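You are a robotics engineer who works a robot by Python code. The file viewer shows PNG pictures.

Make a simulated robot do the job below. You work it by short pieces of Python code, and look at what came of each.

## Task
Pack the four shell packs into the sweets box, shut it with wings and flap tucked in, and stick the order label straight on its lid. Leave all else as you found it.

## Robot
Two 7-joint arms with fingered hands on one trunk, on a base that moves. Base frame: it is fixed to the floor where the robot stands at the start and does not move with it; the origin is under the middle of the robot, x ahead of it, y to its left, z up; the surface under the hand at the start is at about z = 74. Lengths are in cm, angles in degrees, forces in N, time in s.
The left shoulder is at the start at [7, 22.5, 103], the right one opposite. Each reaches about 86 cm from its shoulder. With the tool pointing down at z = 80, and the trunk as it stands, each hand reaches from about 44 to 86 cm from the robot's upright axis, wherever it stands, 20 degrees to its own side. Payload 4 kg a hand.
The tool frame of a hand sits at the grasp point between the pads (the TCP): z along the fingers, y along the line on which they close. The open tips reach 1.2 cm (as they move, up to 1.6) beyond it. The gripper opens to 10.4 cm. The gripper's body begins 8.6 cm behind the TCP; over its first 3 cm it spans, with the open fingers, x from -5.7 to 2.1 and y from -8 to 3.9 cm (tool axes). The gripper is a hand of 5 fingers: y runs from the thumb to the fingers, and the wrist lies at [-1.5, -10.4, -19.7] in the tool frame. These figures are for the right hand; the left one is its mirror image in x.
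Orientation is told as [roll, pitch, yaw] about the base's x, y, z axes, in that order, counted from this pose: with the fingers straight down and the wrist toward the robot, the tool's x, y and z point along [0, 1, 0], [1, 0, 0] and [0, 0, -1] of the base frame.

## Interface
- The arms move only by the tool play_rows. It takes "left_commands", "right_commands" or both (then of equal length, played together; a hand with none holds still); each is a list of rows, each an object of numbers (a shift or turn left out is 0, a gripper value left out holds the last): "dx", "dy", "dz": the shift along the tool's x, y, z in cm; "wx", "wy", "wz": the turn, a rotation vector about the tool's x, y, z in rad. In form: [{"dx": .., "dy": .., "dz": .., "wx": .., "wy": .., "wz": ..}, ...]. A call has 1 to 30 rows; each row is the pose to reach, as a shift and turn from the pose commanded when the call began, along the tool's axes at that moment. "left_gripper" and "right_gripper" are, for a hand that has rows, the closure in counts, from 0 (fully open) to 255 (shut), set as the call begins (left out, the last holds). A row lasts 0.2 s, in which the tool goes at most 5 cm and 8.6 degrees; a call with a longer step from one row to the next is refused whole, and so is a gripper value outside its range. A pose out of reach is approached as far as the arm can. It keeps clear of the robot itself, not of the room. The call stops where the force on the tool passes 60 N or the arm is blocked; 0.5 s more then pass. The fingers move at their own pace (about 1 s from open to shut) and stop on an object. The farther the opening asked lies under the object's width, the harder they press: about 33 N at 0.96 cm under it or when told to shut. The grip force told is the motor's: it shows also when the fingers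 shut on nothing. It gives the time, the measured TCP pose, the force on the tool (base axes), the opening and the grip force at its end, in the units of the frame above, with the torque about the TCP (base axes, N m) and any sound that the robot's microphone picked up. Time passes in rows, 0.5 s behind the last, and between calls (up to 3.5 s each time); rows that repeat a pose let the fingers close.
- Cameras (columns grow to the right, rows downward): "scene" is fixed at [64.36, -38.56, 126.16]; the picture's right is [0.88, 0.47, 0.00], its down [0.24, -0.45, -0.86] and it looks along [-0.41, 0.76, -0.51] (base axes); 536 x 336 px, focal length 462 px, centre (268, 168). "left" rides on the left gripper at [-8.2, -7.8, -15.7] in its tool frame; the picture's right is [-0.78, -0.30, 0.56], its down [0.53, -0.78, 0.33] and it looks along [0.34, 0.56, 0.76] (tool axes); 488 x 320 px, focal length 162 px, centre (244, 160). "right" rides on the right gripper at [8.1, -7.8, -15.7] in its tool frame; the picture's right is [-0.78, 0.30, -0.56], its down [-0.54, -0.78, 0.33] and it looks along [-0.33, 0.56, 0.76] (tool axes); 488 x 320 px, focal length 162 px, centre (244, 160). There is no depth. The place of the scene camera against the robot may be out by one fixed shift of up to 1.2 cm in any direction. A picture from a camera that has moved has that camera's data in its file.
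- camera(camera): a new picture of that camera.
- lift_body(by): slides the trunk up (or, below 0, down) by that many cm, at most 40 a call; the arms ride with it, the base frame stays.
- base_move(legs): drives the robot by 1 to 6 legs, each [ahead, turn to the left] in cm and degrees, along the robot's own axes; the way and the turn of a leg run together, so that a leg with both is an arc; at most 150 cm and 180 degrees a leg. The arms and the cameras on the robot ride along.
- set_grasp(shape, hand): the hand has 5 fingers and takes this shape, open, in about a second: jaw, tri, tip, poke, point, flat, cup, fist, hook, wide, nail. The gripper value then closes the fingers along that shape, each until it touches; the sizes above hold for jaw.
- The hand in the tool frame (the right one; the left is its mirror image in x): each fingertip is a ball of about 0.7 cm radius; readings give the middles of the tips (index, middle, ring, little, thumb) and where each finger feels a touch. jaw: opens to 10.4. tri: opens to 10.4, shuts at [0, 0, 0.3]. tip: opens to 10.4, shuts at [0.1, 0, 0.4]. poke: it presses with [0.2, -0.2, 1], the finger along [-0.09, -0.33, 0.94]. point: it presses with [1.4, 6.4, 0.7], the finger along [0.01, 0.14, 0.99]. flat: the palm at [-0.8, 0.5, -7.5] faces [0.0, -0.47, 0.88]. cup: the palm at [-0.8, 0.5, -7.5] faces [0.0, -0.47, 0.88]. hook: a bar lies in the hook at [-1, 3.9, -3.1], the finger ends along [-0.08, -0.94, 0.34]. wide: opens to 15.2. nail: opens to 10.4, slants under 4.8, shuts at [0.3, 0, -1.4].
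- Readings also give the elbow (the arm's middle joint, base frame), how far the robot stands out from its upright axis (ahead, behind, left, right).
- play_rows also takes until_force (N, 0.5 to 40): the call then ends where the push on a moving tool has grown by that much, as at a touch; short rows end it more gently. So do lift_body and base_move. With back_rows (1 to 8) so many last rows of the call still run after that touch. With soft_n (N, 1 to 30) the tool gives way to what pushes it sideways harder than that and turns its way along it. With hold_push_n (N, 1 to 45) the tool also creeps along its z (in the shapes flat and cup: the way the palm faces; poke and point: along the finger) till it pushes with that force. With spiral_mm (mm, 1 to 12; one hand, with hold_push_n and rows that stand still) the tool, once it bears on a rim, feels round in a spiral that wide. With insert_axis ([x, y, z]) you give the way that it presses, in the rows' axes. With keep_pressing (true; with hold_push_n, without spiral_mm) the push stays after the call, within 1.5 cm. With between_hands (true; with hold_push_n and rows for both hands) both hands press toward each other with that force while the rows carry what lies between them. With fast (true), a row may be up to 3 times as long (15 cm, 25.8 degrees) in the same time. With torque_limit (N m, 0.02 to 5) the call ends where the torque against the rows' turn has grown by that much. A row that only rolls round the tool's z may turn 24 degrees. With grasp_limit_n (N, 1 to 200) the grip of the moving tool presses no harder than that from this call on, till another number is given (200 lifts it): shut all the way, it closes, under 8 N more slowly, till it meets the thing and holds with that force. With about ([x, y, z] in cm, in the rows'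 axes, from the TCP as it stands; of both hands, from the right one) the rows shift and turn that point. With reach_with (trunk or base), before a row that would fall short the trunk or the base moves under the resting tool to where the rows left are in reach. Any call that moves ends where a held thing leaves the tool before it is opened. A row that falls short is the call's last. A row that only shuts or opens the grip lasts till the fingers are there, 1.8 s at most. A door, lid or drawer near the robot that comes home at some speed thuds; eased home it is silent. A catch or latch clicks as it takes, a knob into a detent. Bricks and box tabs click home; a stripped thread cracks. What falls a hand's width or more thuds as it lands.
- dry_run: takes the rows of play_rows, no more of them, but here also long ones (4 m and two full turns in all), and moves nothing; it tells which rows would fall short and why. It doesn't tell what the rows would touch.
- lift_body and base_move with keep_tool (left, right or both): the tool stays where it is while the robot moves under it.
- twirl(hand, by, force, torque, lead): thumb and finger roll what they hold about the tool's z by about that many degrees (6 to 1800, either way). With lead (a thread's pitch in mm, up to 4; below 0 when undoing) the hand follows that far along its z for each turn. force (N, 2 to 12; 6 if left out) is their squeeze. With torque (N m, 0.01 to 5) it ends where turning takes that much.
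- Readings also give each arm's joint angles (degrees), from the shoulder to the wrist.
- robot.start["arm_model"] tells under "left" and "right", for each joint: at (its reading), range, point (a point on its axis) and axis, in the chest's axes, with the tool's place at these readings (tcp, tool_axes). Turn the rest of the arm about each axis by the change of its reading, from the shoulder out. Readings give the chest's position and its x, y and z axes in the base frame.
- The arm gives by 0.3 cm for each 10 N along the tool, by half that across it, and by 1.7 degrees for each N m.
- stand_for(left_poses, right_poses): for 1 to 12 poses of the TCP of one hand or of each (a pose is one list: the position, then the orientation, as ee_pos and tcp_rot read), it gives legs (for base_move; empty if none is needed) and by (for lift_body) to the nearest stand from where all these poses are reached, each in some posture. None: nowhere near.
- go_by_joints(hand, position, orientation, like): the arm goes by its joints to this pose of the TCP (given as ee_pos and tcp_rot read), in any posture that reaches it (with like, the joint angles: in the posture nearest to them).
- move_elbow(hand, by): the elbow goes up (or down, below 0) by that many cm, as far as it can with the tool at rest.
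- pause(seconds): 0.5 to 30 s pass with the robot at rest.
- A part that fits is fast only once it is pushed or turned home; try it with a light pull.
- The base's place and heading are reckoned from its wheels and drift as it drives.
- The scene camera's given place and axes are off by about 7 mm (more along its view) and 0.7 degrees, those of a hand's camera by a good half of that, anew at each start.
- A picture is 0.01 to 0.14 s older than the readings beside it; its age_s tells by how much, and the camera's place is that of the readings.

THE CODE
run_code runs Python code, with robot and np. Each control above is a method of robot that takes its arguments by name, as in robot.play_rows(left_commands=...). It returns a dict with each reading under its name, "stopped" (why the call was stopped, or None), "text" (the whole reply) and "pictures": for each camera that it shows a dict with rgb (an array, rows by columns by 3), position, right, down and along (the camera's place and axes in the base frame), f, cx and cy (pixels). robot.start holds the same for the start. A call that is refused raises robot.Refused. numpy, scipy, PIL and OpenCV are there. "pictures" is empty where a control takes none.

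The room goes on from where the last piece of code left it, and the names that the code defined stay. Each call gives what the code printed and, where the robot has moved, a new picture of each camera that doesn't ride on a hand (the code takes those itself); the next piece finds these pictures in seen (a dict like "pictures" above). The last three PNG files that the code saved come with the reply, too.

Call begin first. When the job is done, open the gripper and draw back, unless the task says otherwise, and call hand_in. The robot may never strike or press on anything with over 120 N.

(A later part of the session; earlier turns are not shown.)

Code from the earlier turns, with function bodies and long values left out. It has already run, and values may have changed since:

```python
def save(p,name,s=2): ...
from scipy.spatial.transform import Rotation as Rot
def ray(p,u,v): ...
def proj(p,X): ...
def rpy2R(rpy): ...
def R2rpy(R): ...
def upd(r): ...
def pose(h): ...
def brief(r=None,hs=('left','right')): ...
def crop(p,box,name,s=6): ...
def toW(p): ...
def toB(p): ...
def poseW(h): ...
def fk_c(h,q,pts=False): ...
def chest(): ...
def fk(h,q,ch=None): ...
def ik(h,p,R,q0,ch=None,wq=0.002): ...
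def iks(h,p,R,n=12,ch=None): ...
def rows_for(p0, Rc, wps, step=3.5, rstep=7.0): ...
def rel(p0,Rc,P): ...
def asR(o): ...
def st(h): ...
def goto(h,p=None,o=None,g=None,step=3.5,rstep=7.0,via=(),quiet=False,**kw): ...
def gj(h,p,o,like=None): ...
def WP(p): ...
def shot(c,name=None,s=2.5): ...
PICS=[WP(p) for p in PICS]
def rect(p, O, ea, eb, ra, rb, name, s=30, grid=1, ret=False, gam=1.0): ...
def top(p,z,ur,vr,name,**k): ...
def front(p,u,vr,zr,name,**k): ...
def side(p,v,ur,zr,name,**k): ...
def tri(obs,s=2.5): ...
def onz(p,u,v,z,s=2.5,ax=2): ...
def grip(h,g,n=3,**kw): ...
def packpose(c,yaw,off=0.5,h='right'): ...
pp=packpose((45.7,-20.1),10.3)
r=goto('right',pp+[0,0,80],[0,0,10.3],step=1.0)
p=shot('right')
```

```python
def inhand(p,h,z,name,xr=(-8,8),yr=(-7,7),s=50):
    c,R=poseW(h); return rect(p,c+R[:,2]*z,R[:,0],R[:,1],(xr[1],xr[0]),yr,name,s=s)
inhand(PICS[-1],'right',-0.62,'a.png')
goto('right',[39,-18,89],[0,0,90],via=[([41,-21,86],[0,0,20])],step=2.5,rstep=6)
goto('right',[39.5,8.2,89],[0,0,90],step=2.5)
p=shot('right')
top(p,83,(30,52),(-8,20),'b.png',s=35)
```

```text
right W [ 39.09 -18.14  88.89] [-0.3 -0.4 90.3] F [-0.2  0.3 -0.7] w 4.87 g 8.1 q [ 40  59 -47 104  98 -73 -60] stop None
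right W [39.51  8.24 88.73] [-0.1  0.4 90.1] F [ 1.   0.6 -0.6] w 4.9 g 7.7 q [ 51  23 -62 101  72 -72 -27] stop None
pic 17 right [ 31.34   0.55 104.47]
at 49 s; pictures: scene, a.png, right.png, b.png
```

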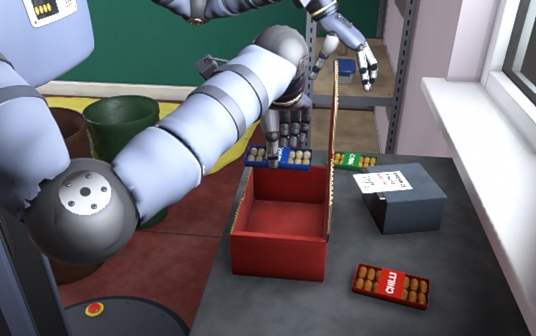

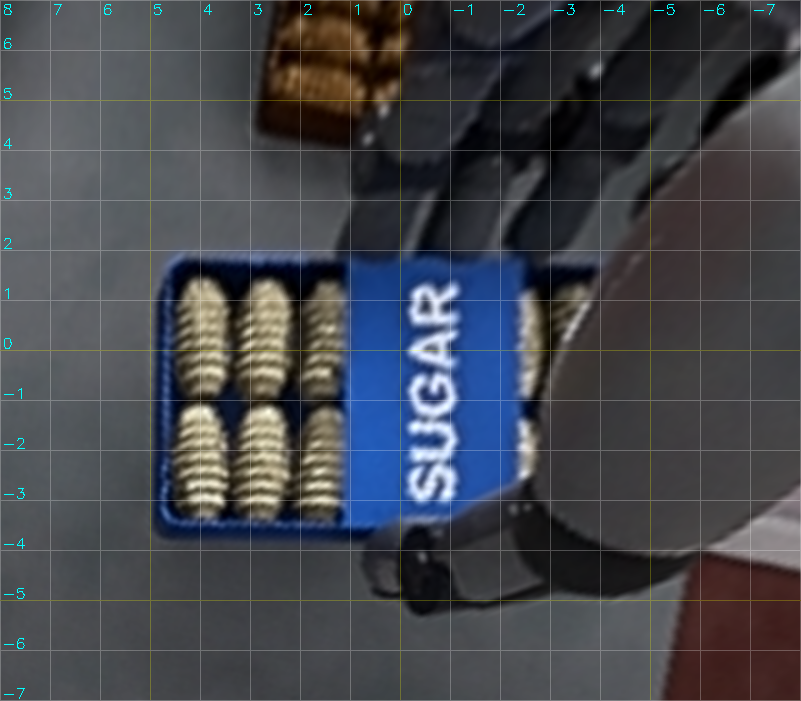

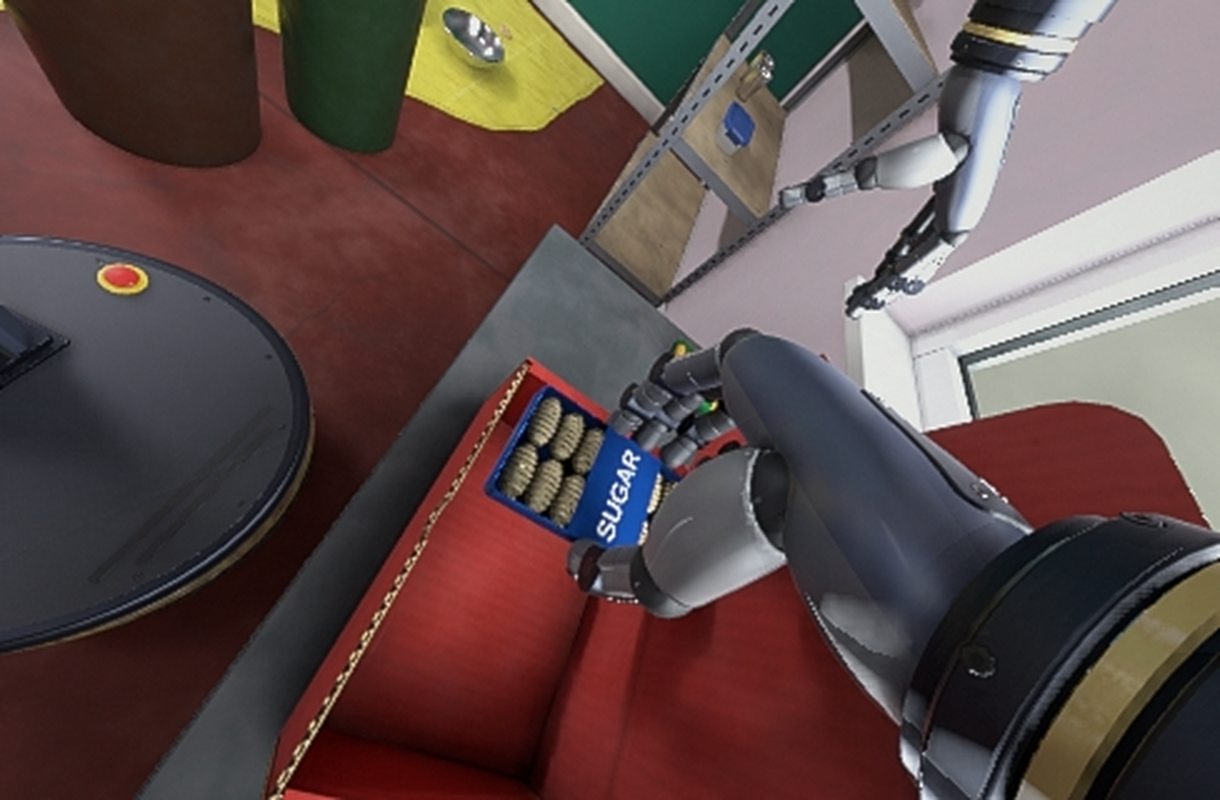

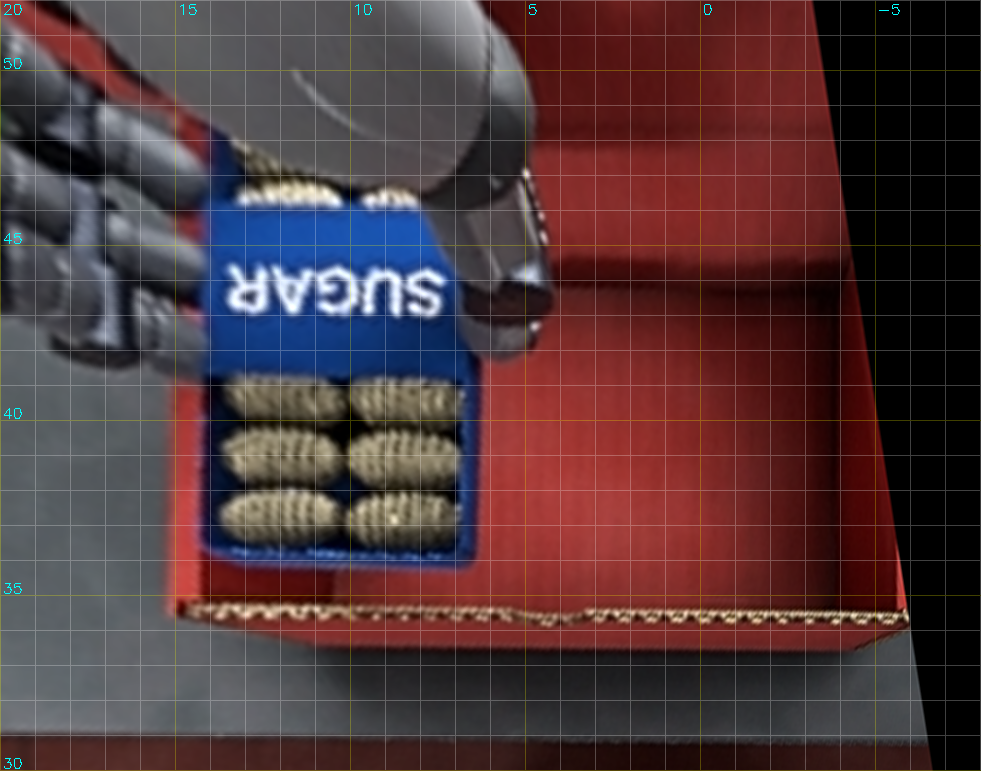

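```python
goto('right',[41.2,8.4,86],[0,0,89.5],step=1.5)
r=goto('right',[41.2,8.4,78],[0,0,89.5],step=0.6,until_force=3)
p=shot('right')
if not r['stopped']:
    r=goto('right',[41.2,8.4,75.3],[0,0,89.5],step=0.2,until_force=2.5)
print(r.get('right_touch'))
p=shot('right','r2.png')
top(p,76.6,(30,52),(-8,20),'b.png',s=35)
```

```text
right W [41.24  8.4  85.92] [ 0.1  0.  89. ] F [-0.  -0.6  0.3] w 4.9 g 8.4 q [ 49  21 -63  95  71 -69 -31] stop None
right W [41.36  8.43 78.19] [ 0.1 -0.1 89.5] F [-0.8  0.3 -0.1] w 4.9 g 7.9 q [ 44  20 -66  86  70 -61 -40] stop None
pic 18 right [32.95  0.74 93.91]
right W [41.08  8.58 75.89] [ 0.  -0.1 89.6] F [ 0.  -0.5  0.7] w 4.96 g 8.1 q [ 43  19 -67  84  70 -59 -42] stop stopped in row 14 (right hand): the force on the tool changed by as much as was asked; the commanded pose now lies on the row's line, as far along as the tool got
[[0.72, 2.63, 0.42], [-1.05, 2.6, 0.43], [-2.79, 2.6, 0.21], None, [0.06, -2.98, 0.33]]
pic 19 right [32.67  0.79 91.54]
at 57 s; pictures: scene, right.png, r2.png, b.png
```

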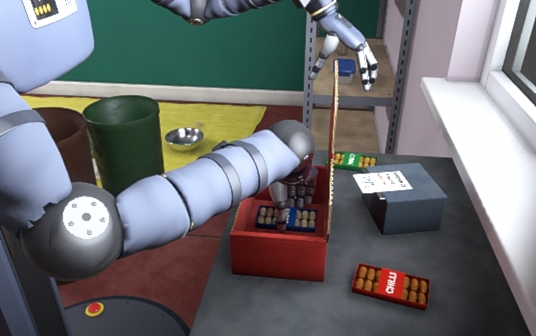

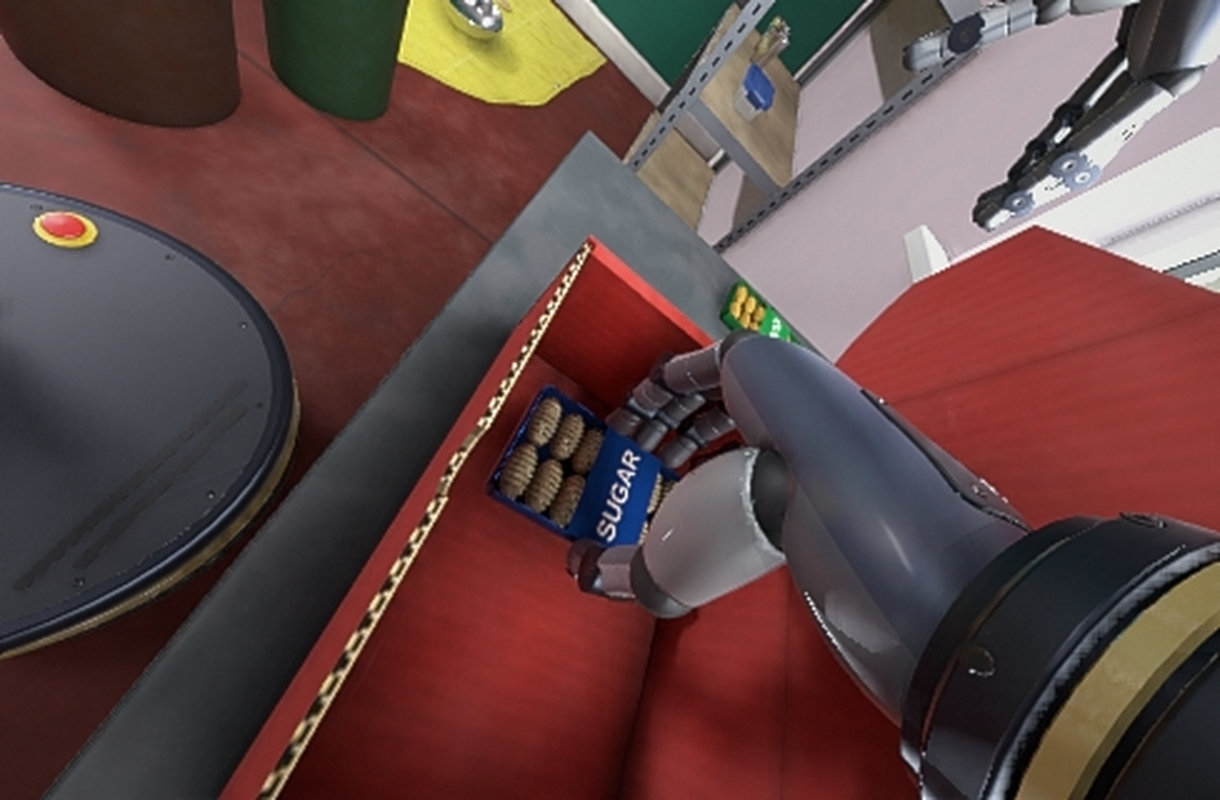

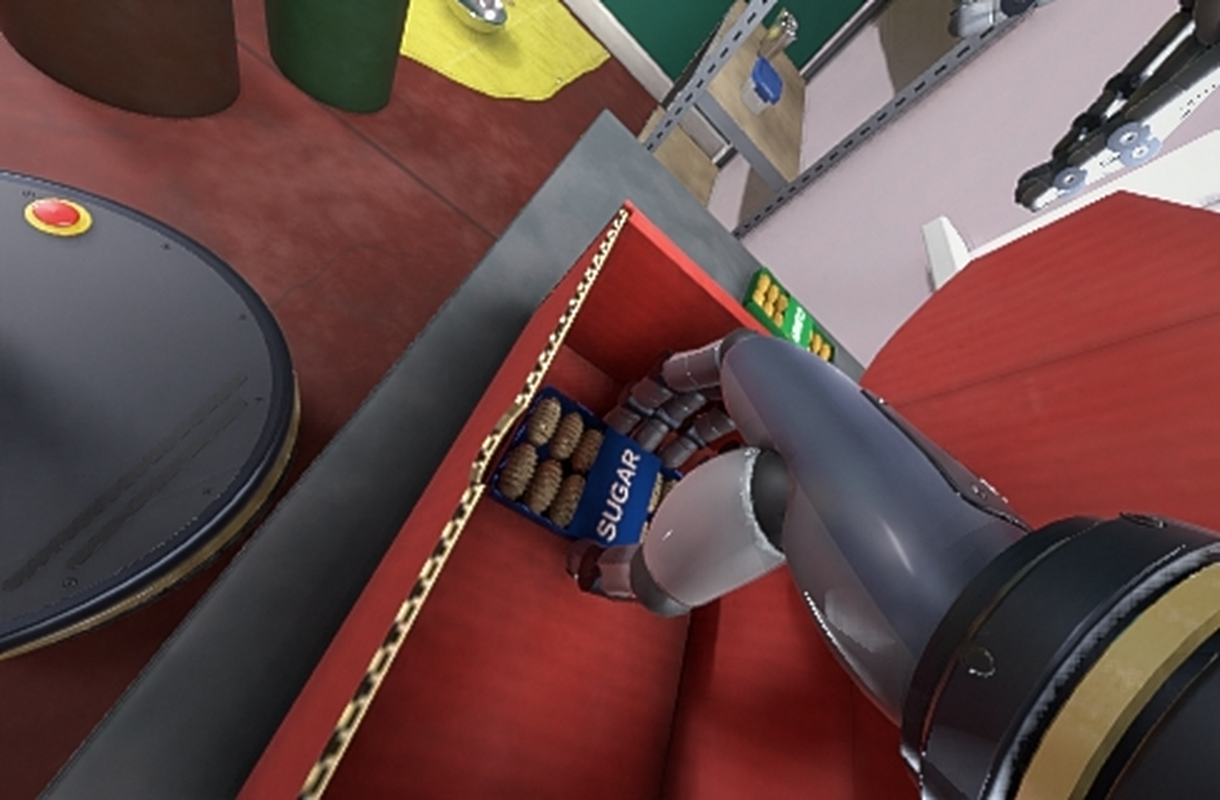

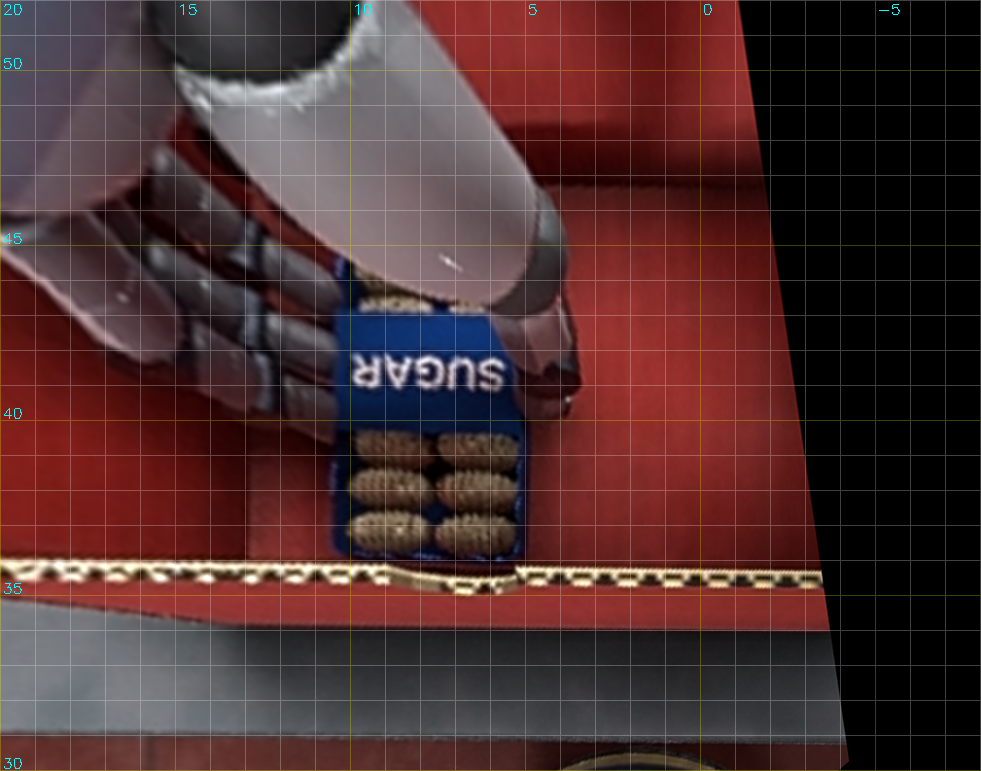

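```python
CMD={'left':None,'right':None}
def base_pose(h):
    m=poseW(h);c=CMD[h]
    if c is not None and np.linalg.norm(c[0]-m[0])<1.0 and np.linalg.norm(Rot.from_matrix(c[1].T@m[1]).as_rotvec())<0.05: return c
    return m
def play(P,g=None,**kw):
    # P: dict hand-> list of absolute (p,R); played in chunks
    P={h:list(v) for h,v in P.items()}
    while len(next(iter(P.values()))):
        a={}
        for h in P:
            p0,Rc=base_pose(h);a[h+'_commands']=rel(p0,Rc,P[h][:30])
            gg=g.get(h) if isinstance(g,dict) else g
            if gg is not None:a[h+'_gripper']=gg
        r=upd(robot.play_rows(**a,**kw))
        for h in P:
            last=P[h][:30][-1]
            CMD[h]=None if (r['stopped'] or 'hold_push_n' in kw or 'soft_n' in kw) else (np.array(last[0],float),last[1])
            P[h]=P[h][30:]
        if r['stopped']:break
    return r
def goto(h,p=None,o=None,g=None,step=3.5,rstep=7.0,via=(),quiet=False,**kw):
    p0,Rc=base_pose(h)
    wps=[(a,asR(b) if b is not None else Rc) for a,b in via]+[(p0 if p is None else p,Rc if o is None else asR(o))]
    r=play({h:rows_for(p0,Rc,wps,step,rstep)},g,**kw)
    if not quiet: st(h)
    return r
def lift(by,**k):
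    r=upd(robot.lift_body(by=by,**k));CMD['left']=CMD['right']=None;print('chest',chest()[0],r['stopped']);return r
r=grip('right',92,n=5);st('right')
goto('right',[41.1,8.5,81],[0,0,89.5],step=1.0,until_force=4)
goto('right',[39.5,4,90],[0,0,89.5],via=[([40.5,8.5,88],None)],step=2.5)
p=shot('right');top(p,76.6,(30,52),(-8,20),'b.png',s=35)
goto('right',[39.5,-20,90],[0,0,89.5],g=55)
lift(-8,keep_tool='both')
goto('right',[59,-21,82],[0,0,89.5],via=[([52,-23,87],None)])
p=shot('right','r2.png');top(p,76.3,(45,70),(-30,0),'a.png',s=35)
```

```text
right W [41.09  8.59 75.87] [ 0.1 -0.1 89.5] F [-0.5 -0.5  0.2] w 6.73 g 0.0 q [ 43  19 -67  84  70 -59 -42] stop None
right W [40.99  8.38 80.99] [-0.  -0.1 89.5] F [ 0.3 -0.7 -0.1] w 6.73 g 0.0 q [ 46  21 -65  90  70 -64 -36] stop None
right W [39.44  3.75 89.93] [-0.2  0.2 89.5] F [-0.2  1.1 -1.6] w 6.73 g 0.1 q [ 50  29 -59 105  76 -73 -29] stop None
pic 20 right [ 31.06  -3.86 105.84]
right W [ 39.57 -20.18  89.87] [-0.3  0.  89.6] F [-0.5 -0.3 -0.4] w 8.23 g 0.2 q [ 41  61 -46 103 100 -74 -62] stop None
chest [ -5.06   5.57 112.89] None
right W [ 59.08 -20.86  81.99] [ 0.2 -0.1 89.6] F [-0.4 -0.1  0.3] w 8.23 g 0.0 q [ 67  27 -50  38  92 -89 -87] stop None
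pic 21 right [ 50.85 -28.87  97.74]
at 69 s; pictures: scene, b.png, r2.png, a.png
```

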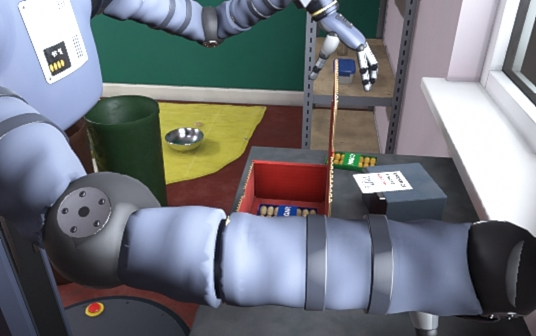

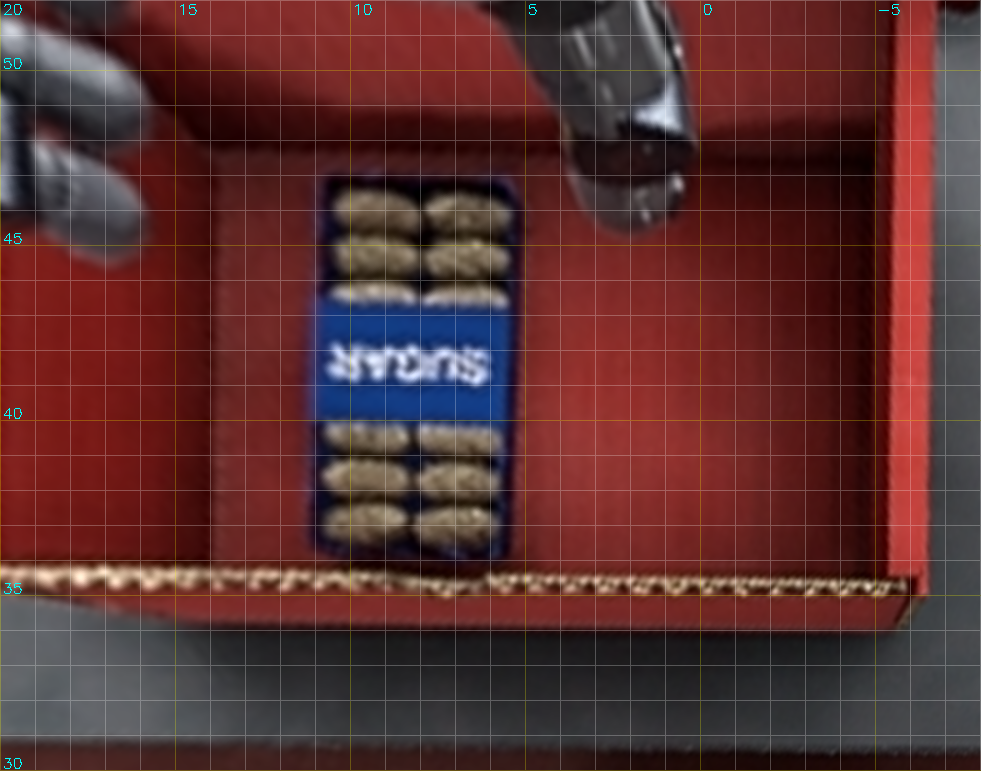

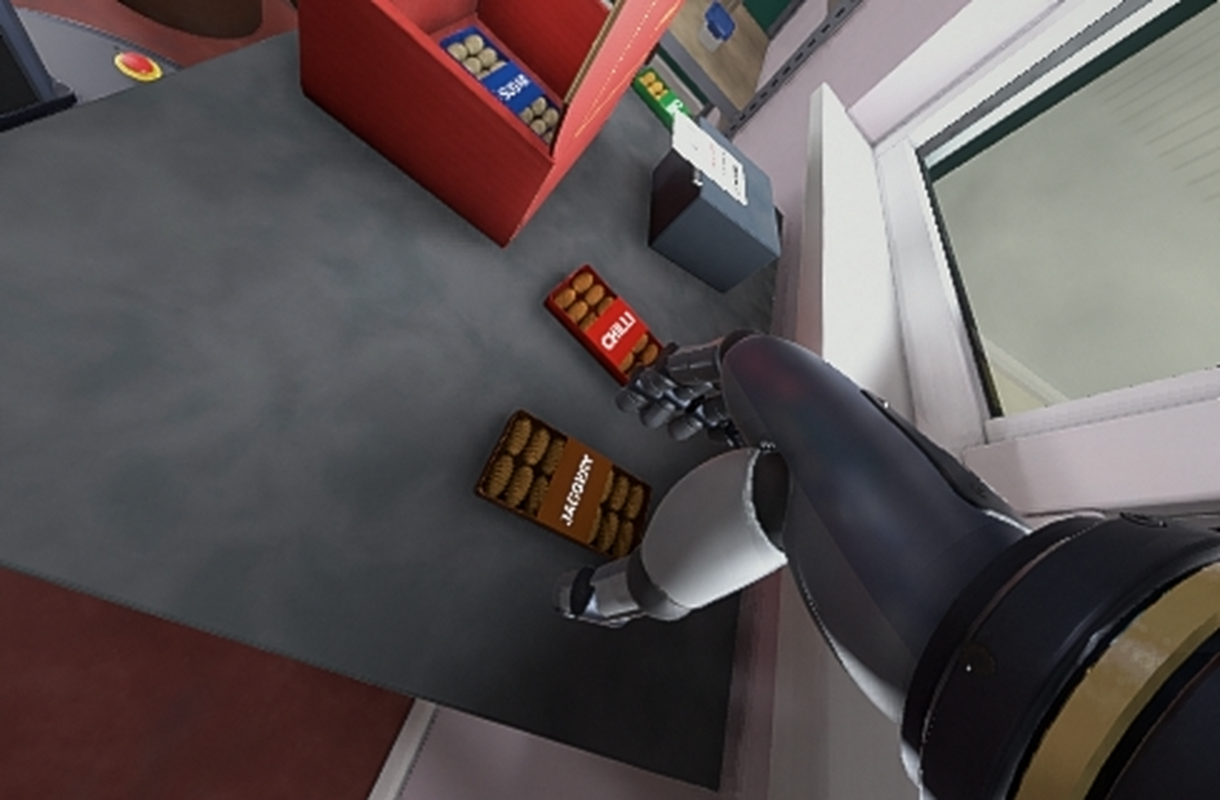

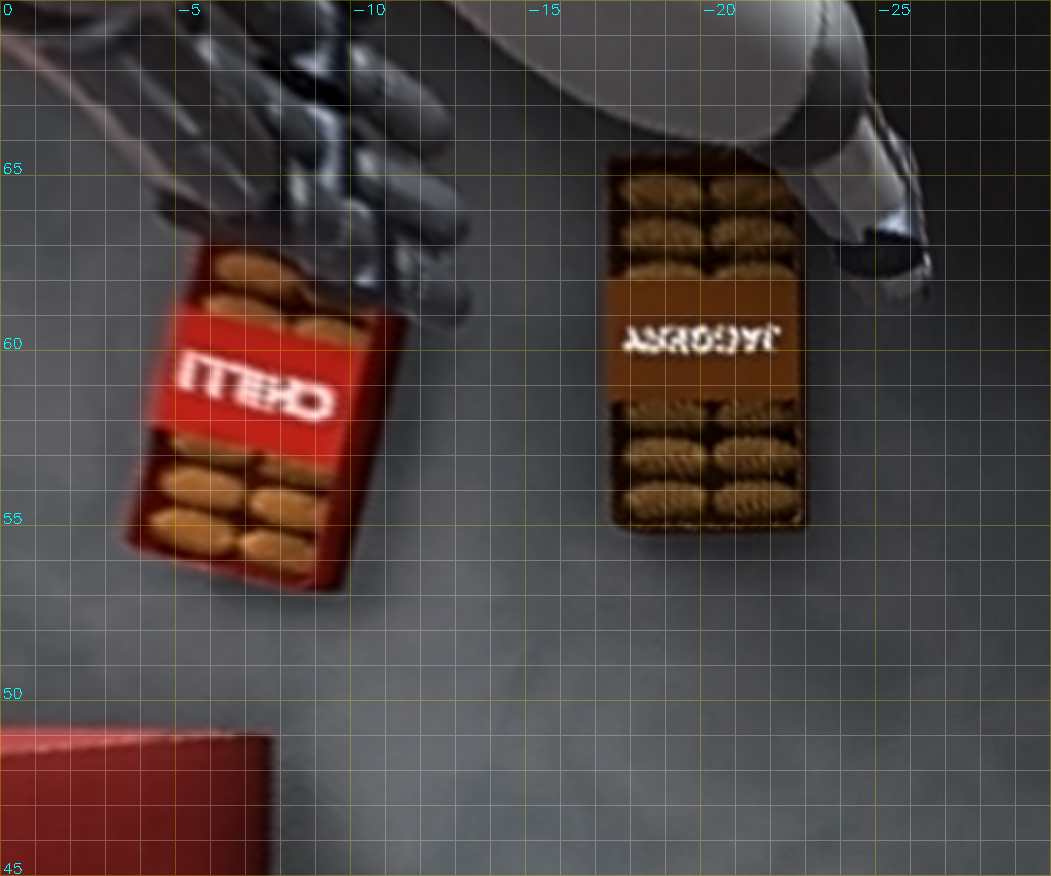

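```python
CAL={'right':np.array([0,0.65,0.]),'left':np.zeros(3)}
def shot(c,name=None,s=2.5):
    r=robot.camera(camera=c);p=WP(r['pictures'][c]);p['cam']=c
    if c!='scene':
        p['tcp'],p['R']=poseW(c);p['raw']={k:p[k].copy() for k in ['position','right','down','along']}
        p['position']=p['position']+p['R']@CAL[c]
    PICS.append(p)
    if name!=False: save(p,name or c+'.png',s)
    print('pic',len(PICS)-1,c,p['position']); return p
def pick(h,c,yaw,off=0.5,z=75.55):
    pp=packpose(c,yaw,off,h)
    goto(h,pp+[0,0,79],[0,0,yaw],g=55,quiet=True)
    r=goto(h,pp+[0,0,z],[0,0,yaw],step=0.5,until_force=3)
    if r['stopped']: print('stopped early',r.get(h+'_touch'));return
    r=grip(h,200,n=8,grasp_limit_n=8);st(h);print(r.get(h+'_touch'))
    r=goto(h,pp+[0,0,80],[0,0,yaw],step=1.0)
pick('right',(60.3,-19.35),90.7)
p=shot('right',False);inhand(p,'right',-0.75,'a.png')
goto('right',[40,-22,89],[0,0,89.5],via=[([52,-23,86],None)])
goto('left',[52.5,33,83],[0,0,-99],via=[([50,36,90],[0,0,-50])],g=55)
p=shot('left');top(p,76.3,(42,64),(20,42),'b.png',s=35)
```

```text
right W [ 59.75 -19.25  75.5 ] [ 0.1 -0.3 90.6] F [ 0.5  0.6 -0.9] w 8.23 g 0.0 q [ 67  19 -50  21  90 -85 -99] stop None
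right W [ 59.76 -19.28  75.52] [ 0.1 -0.2 90.6] F [0.2 0.2 0.2] w 4.99 g 7.8 q [ 67  19 -50  21  90 -85 -99] stop None
[[0.56, 2.47, 0.46], [-1.07, 2.47, 0.39], [-2.78, 2.43, 0.13], None, [0.01, -3.04, 0.3]]
right W [ 59.63 -19.38  80.03] [ 0.  -0.2 90.6] F [-0.1 -0.5  0.1] w 4.93 g 8.4 q [ 67  23 -49  32  90 -88 -91] stop None
pic 22 right [ 51.64 -26.61  95.67]
right W [ 39.92 -21.89  89.17] [-0.2  0.  89.5] F [-0.4  0.   0.1] w 4.95 g 7.8 q [ 48  63 -42 103 106 -82 -58] stop None
left W [52.57 32.79 82.95] [ -0.2  -0.2 -99. ] F [0.  0.  0.1] w 8.07 g 0.2 q [ 53  37 -34  64  87 -99 -82] stop None
pic 23 left [45.7  41.96 98.62]
at 80 s; pictures: scene, a.png, left.png, b.png
```

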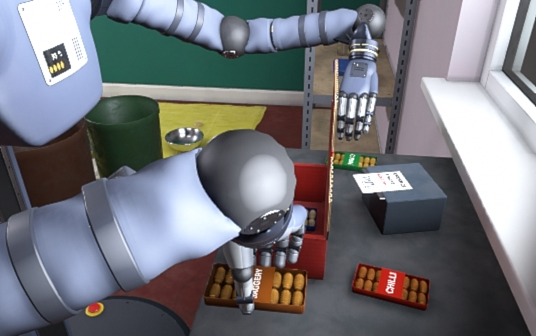

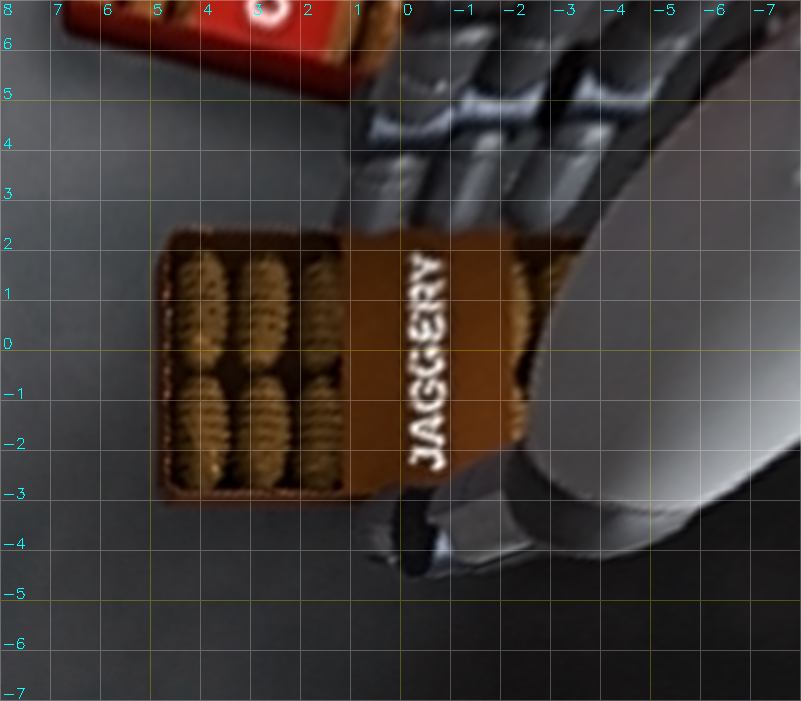

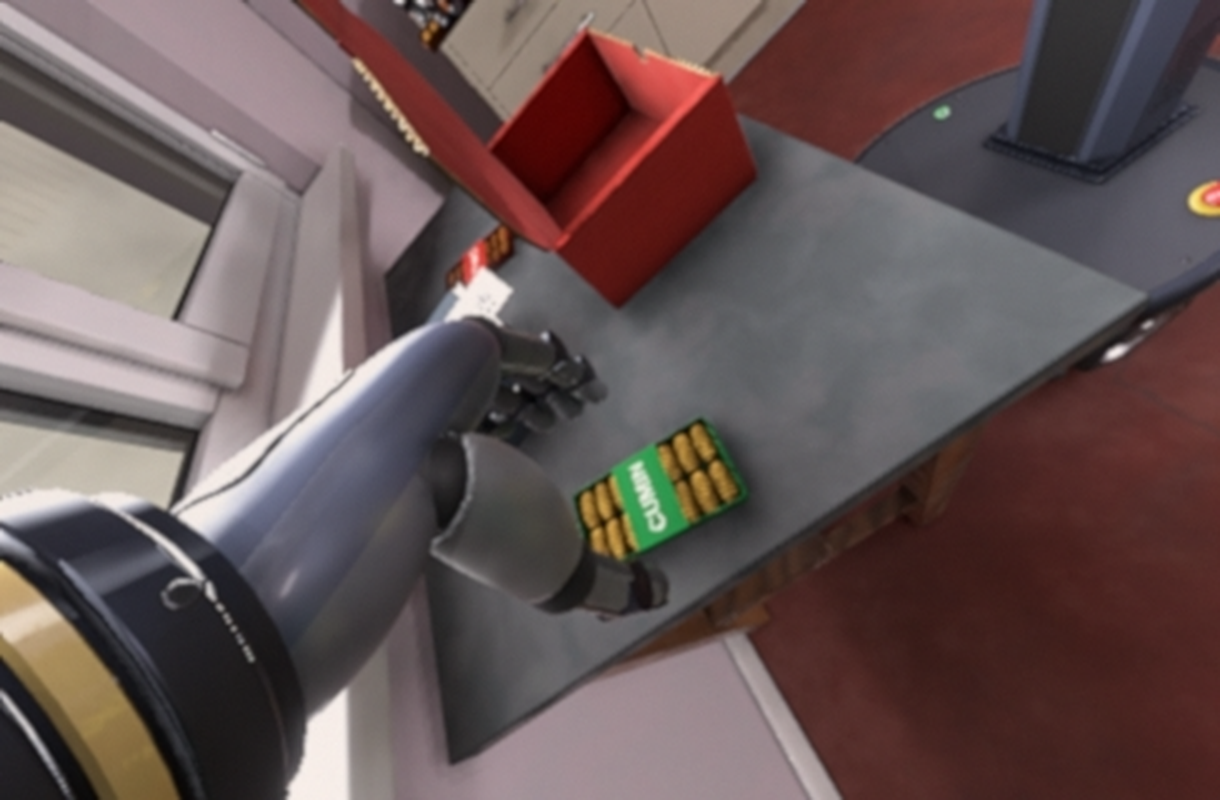

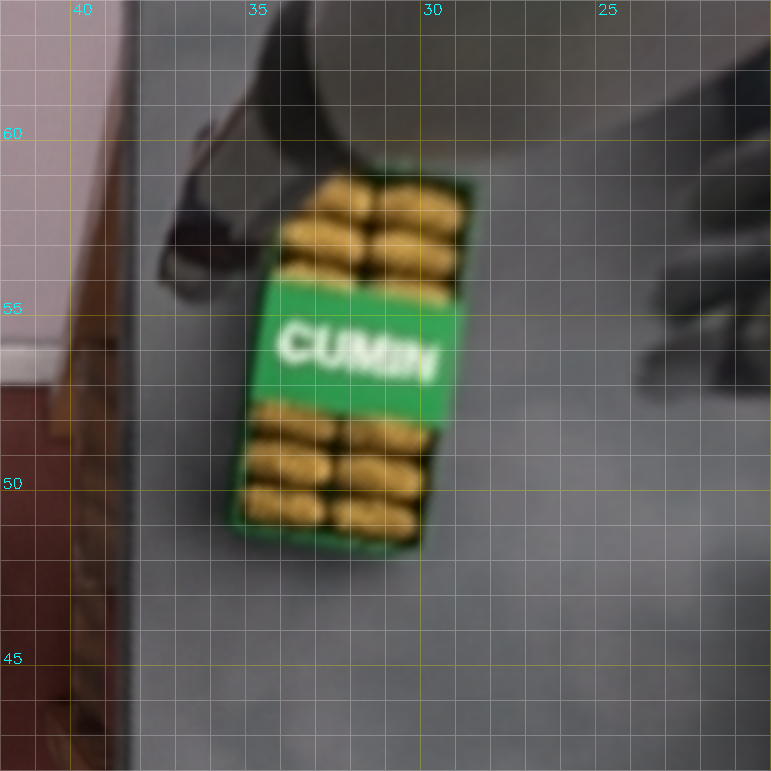

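```python
pick('left',(53.9,31.6),-99)
p=shot('left',False);inhand(p,'left',-0.75,'a.png')
goto('right',[36,-28,90],[0,0,70])
goto('left',[40,1,89],[0,0,-90.5],via=[([50,33,85],None),([39.5,31,89],[0,0,-90.5])],step=2.5)
p=shot('left');top(p,83,(30,52),(-8,20),'b.png',s=35)
```

```text
left W [53.4  31.66 75.53] [ -0.1  -0.2 -98.9] F [-0.1  0.8 -0.3] w 8.07 g 0.0 q [ 50  32 -36  55  84 -93 -90] stop None
left W [53.41 31.66 75.52] [ -0.1  -0.2 -98.8] F [-0.4 -0.9 -0.6] w 4.94 g 8.1 q [ 50  32 -36  55  84 -93 -90] stop None
[[-0.66, 2.68, 0.42], [1.08, 2.63, 0.39], [2.87, 2.65, -0.02], None, [-0.02, -2.89, 0.3]]
left W [53.53 31.87 80.02] [ -0.1  -0.1 -98.9] F [1.1 0.2 0. ] w 4.94 g 8.4 q [ 52  34 -34  60  85 -97 -85] stop None
pic 24 left [46.61 40.76 95.59]
right W [ 35.88 -27.97  90.2 ] [-0.1 -0.2 70. ] F [-0.1 -0.8  0.1] w 4.83 g 7.7 q [ 36  84 -37 113 113 -65 -51] stop None
left W [40.07  0.84 88.89] [  0.1   0.3 -90.6] F [-0.2 -0.   0. ] w 4.99 g 8.2 q [ 51  15 -48 103  70 -88 -23] stop None
pic 25 left [ 32.     8.7  104.53]
at 93 s; pictures: scene, a.png, left.png, b.png
```

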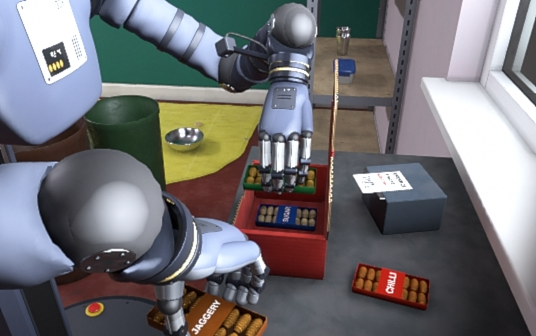

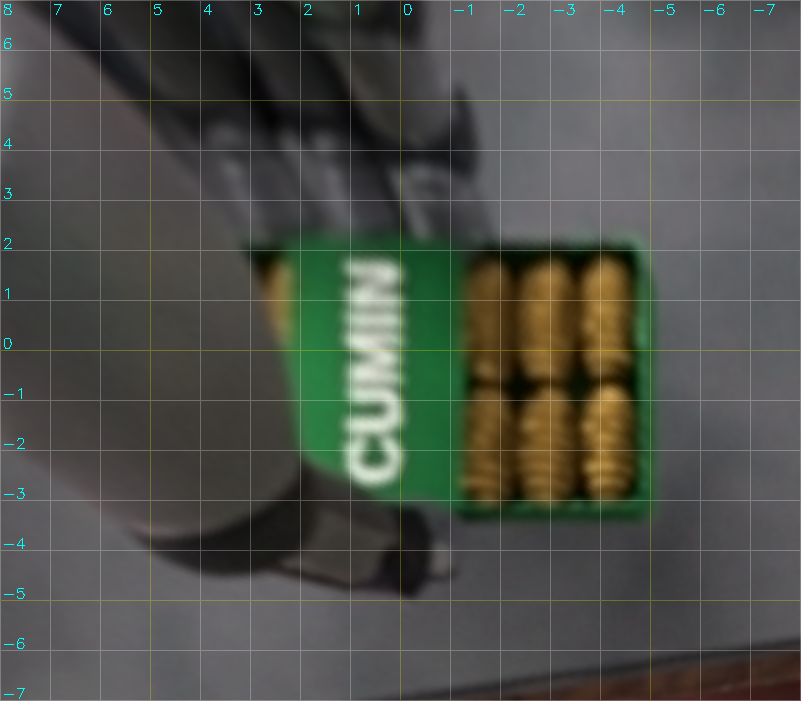

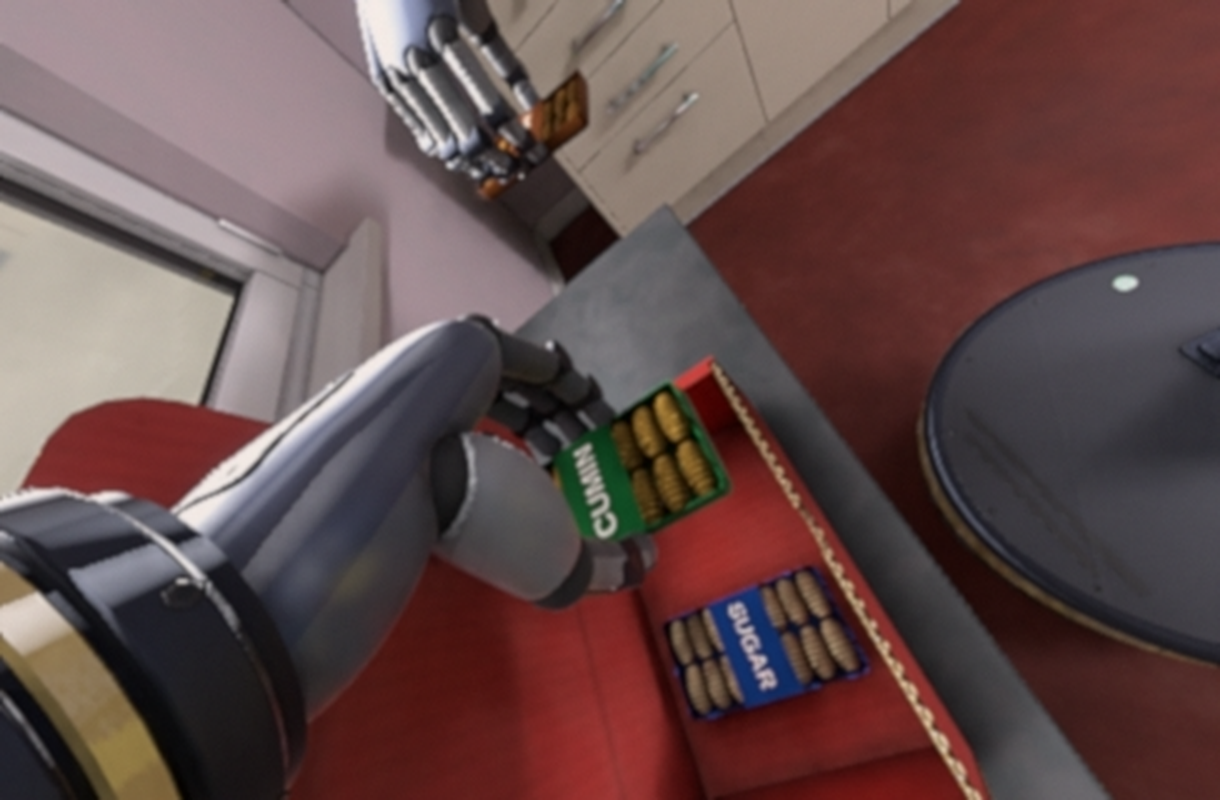

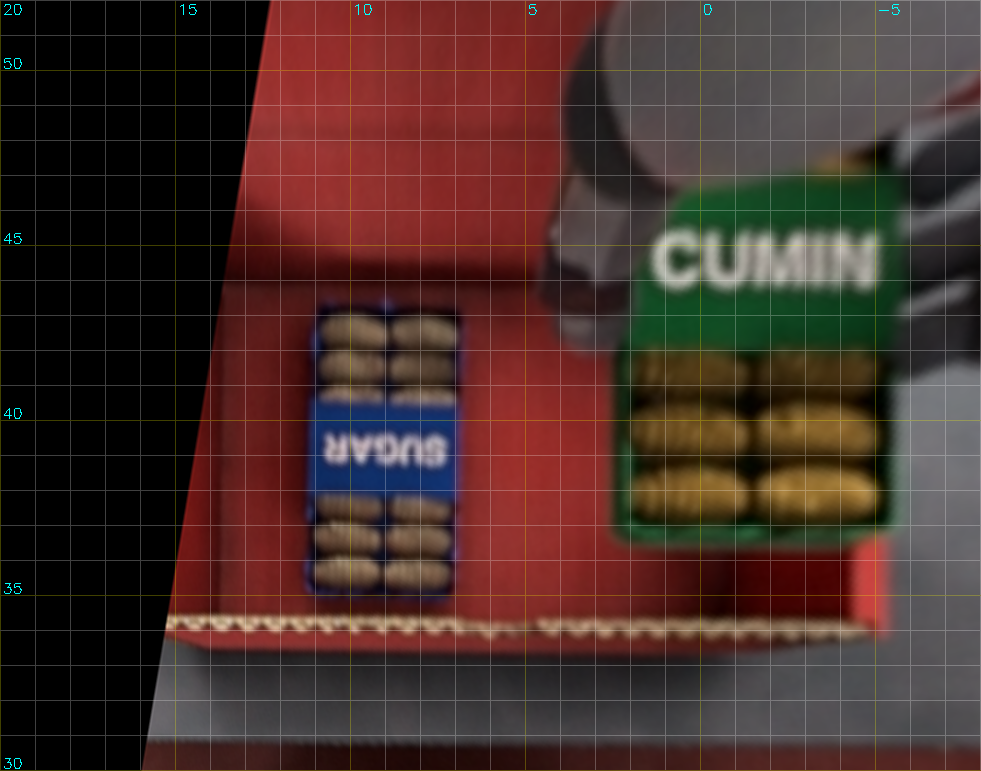

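```python
CAL['left']=np.array([0,0.4,0.])
def place(h,u,v,yaw,zexp):
    goto(h,[u,v,86],[0,0,yaw],step=1.5,quiet=True)
    r=goto(h,[u,v,zexp+1.5],[0,0,yaw],step=0.6,until_force=3)
    if r['stopped']: print('EARLY',r.get(h+'_touch'));return False
    r=goto(h,[u,v,zexp-0.8],[0,0,yaw],step=0.2,until_force=2.5)
    z=poseW(h)[0][2]
    if not r['stopped'] or abs(z-zexp)>0.7: print('odd',z);return False
    return True
def release(h,u,v,yaw):
    grip(h,95,n=5)
    r=goto(h,[u,v,83],[0,0,yaw],step=0.8,until_force=4)
    if not r['stopped']: goto(h,[u-1.2,v,90],[0,0,yaw],step=2)
ok=place('left',41.1,1.1,-90.5,75.8)
shot('left')
if ok:
    release('left',41.1,1.1,-90.5)
    goto('left',[39.9,6,90],[0,0,-90.5])
    p=shot('left',False);top(p,76.6,(30,52),(-8,20),'b.png',s=35)
```

```text
left W [40.9   1.04 77.34] [  0.1   0.1 -90.7] F [ 0.8  0.4 -0.1] w 4.97 g 7.3 q [ 41  17 -53  95  64 -76 -34] stop None
left W [41.1   1.02 75.68] [  0.3   0.1 -90.6] F [0.6 0.6 1.2] w 4.97 g 8.4 q [ 40  17 -53  93  64 -74 -36] stop stopped in row 10 (left hand): the force on the tool changed by as much as was asked; the commanded pose now lies on the row's line, as far along as the tool got
pic 26 left [33.03  8.59 91.49]
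left W [41.1   1.07 83.03] [ -0.3   0.1 -90.6] F [ 0.4 -0.  -0.8] w 6.68 g 0.0 q [ 46  16 -50  98  67 -82 -29] stop None
left W [39.96  1.33 89.99] [ -0.3   0.1 -90.6] F [-0.8  0.4 -0.2] w 6.68 g 0.0 q [ 52  16 -48 104  71 -88 -22] stop None
left W [39.8   6.09 90.07] [ -0.2   0.  -90.6] F [0.7 0.8 0. ] w 6.68 g 0.0 q [ 50  23 -44 108  75 -90 -25] stop None
pic 27 left [ 31.97  13.74 105.73]
at 108 s; pictures: scene, left.png, b.png
```

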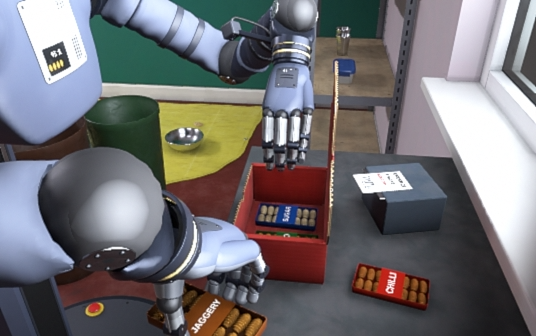

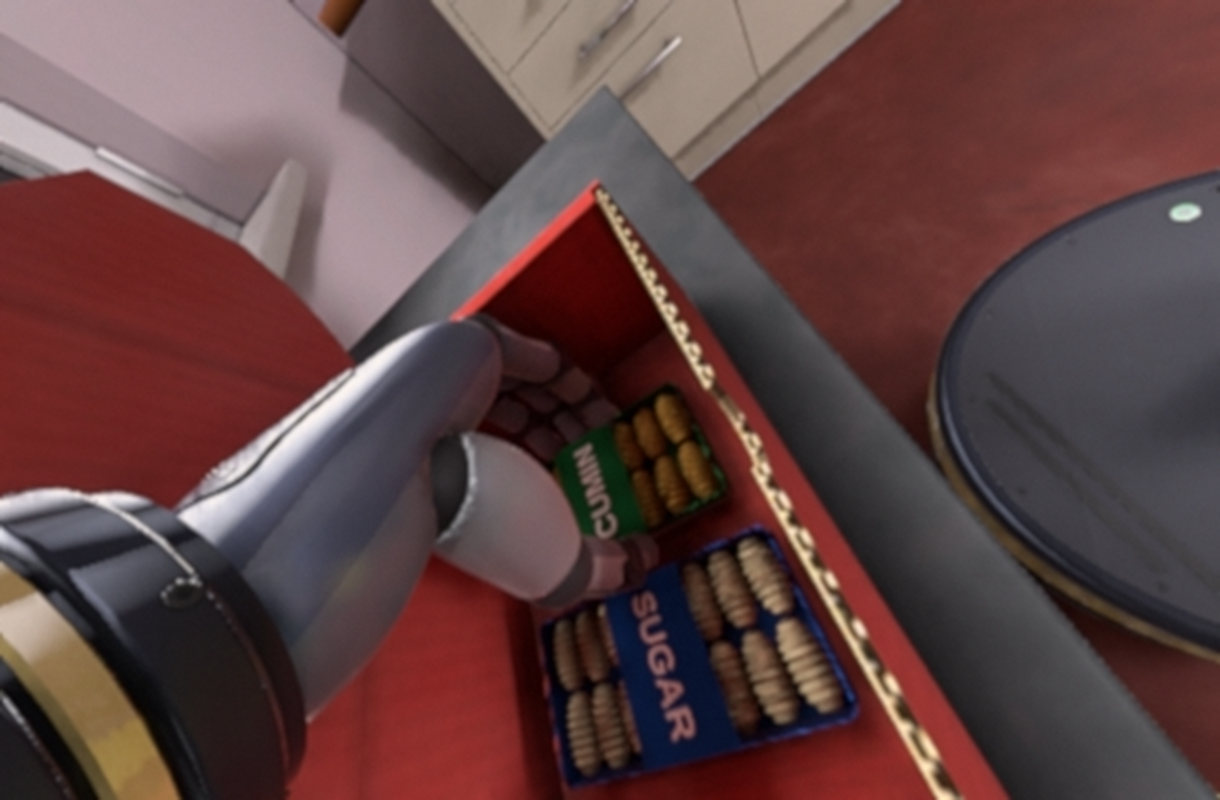

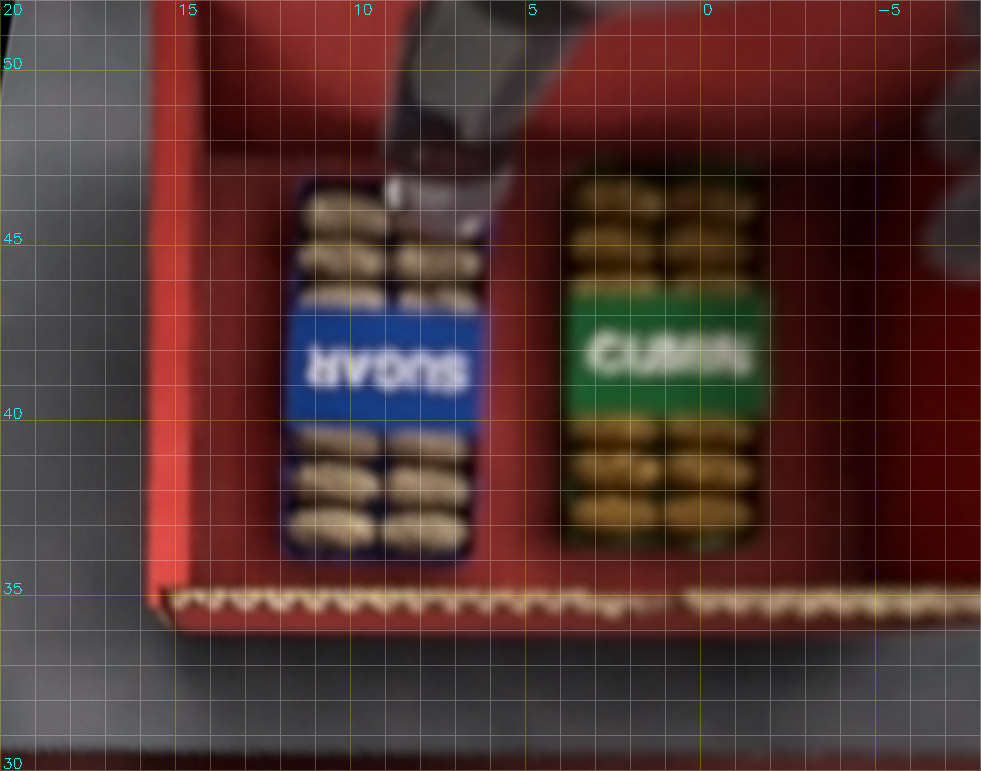

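```python
goto('left',[40,32,93],[0,0,-70])
goto('right',[40,8.9,89],[0,0,88],via=[([39.5,-18,90],[0,0,88])],step=3)
ok=place('right',41.1,9.1,88,78.1)
shot('right')
if ok:
    release('right',41.1,9.1,88)
    goto('right',[39.9,3,92],[0,0,88])
    p=shot('right',False);top(p,78.9,(30,52),(-8,20),'b.png',s=35)
```

```text
left W [40.01 32.48 93.08] [  0.   -0.1 -70.1] F [ 0.4  0.6 -0.3] w 6.68 g 0.1 q [ 32  59 -15 113  94 -87 -33] stop None
right W [39.89  8.83 89.21] [-0.1  0.2 87.8] F [ 0.4  0.4 -0.4] w 4.87 g 8.3 q [ 59  22 -59 104  76 -78 -18] stop None
right W [41.08  9.11 79.68] [-0.2 -0.2 87.9] F [ 0.7 -0.9  1.6] w 4.86 g 7.6 q [ 51  21 -63  97  71 -69 -27] stop None
right W [40.88  9.26 77.51] [-0.2 -0.1 87.9] F [-0.4 -0.6 -0.7] w 4.86 g 8.5 q [ 49  21 -64  95  70 -67 -29] stop None
odd 77.51
pic 28 right [32.53  2.27 93.26]
at 120 s; pictures: scene, right.png
```

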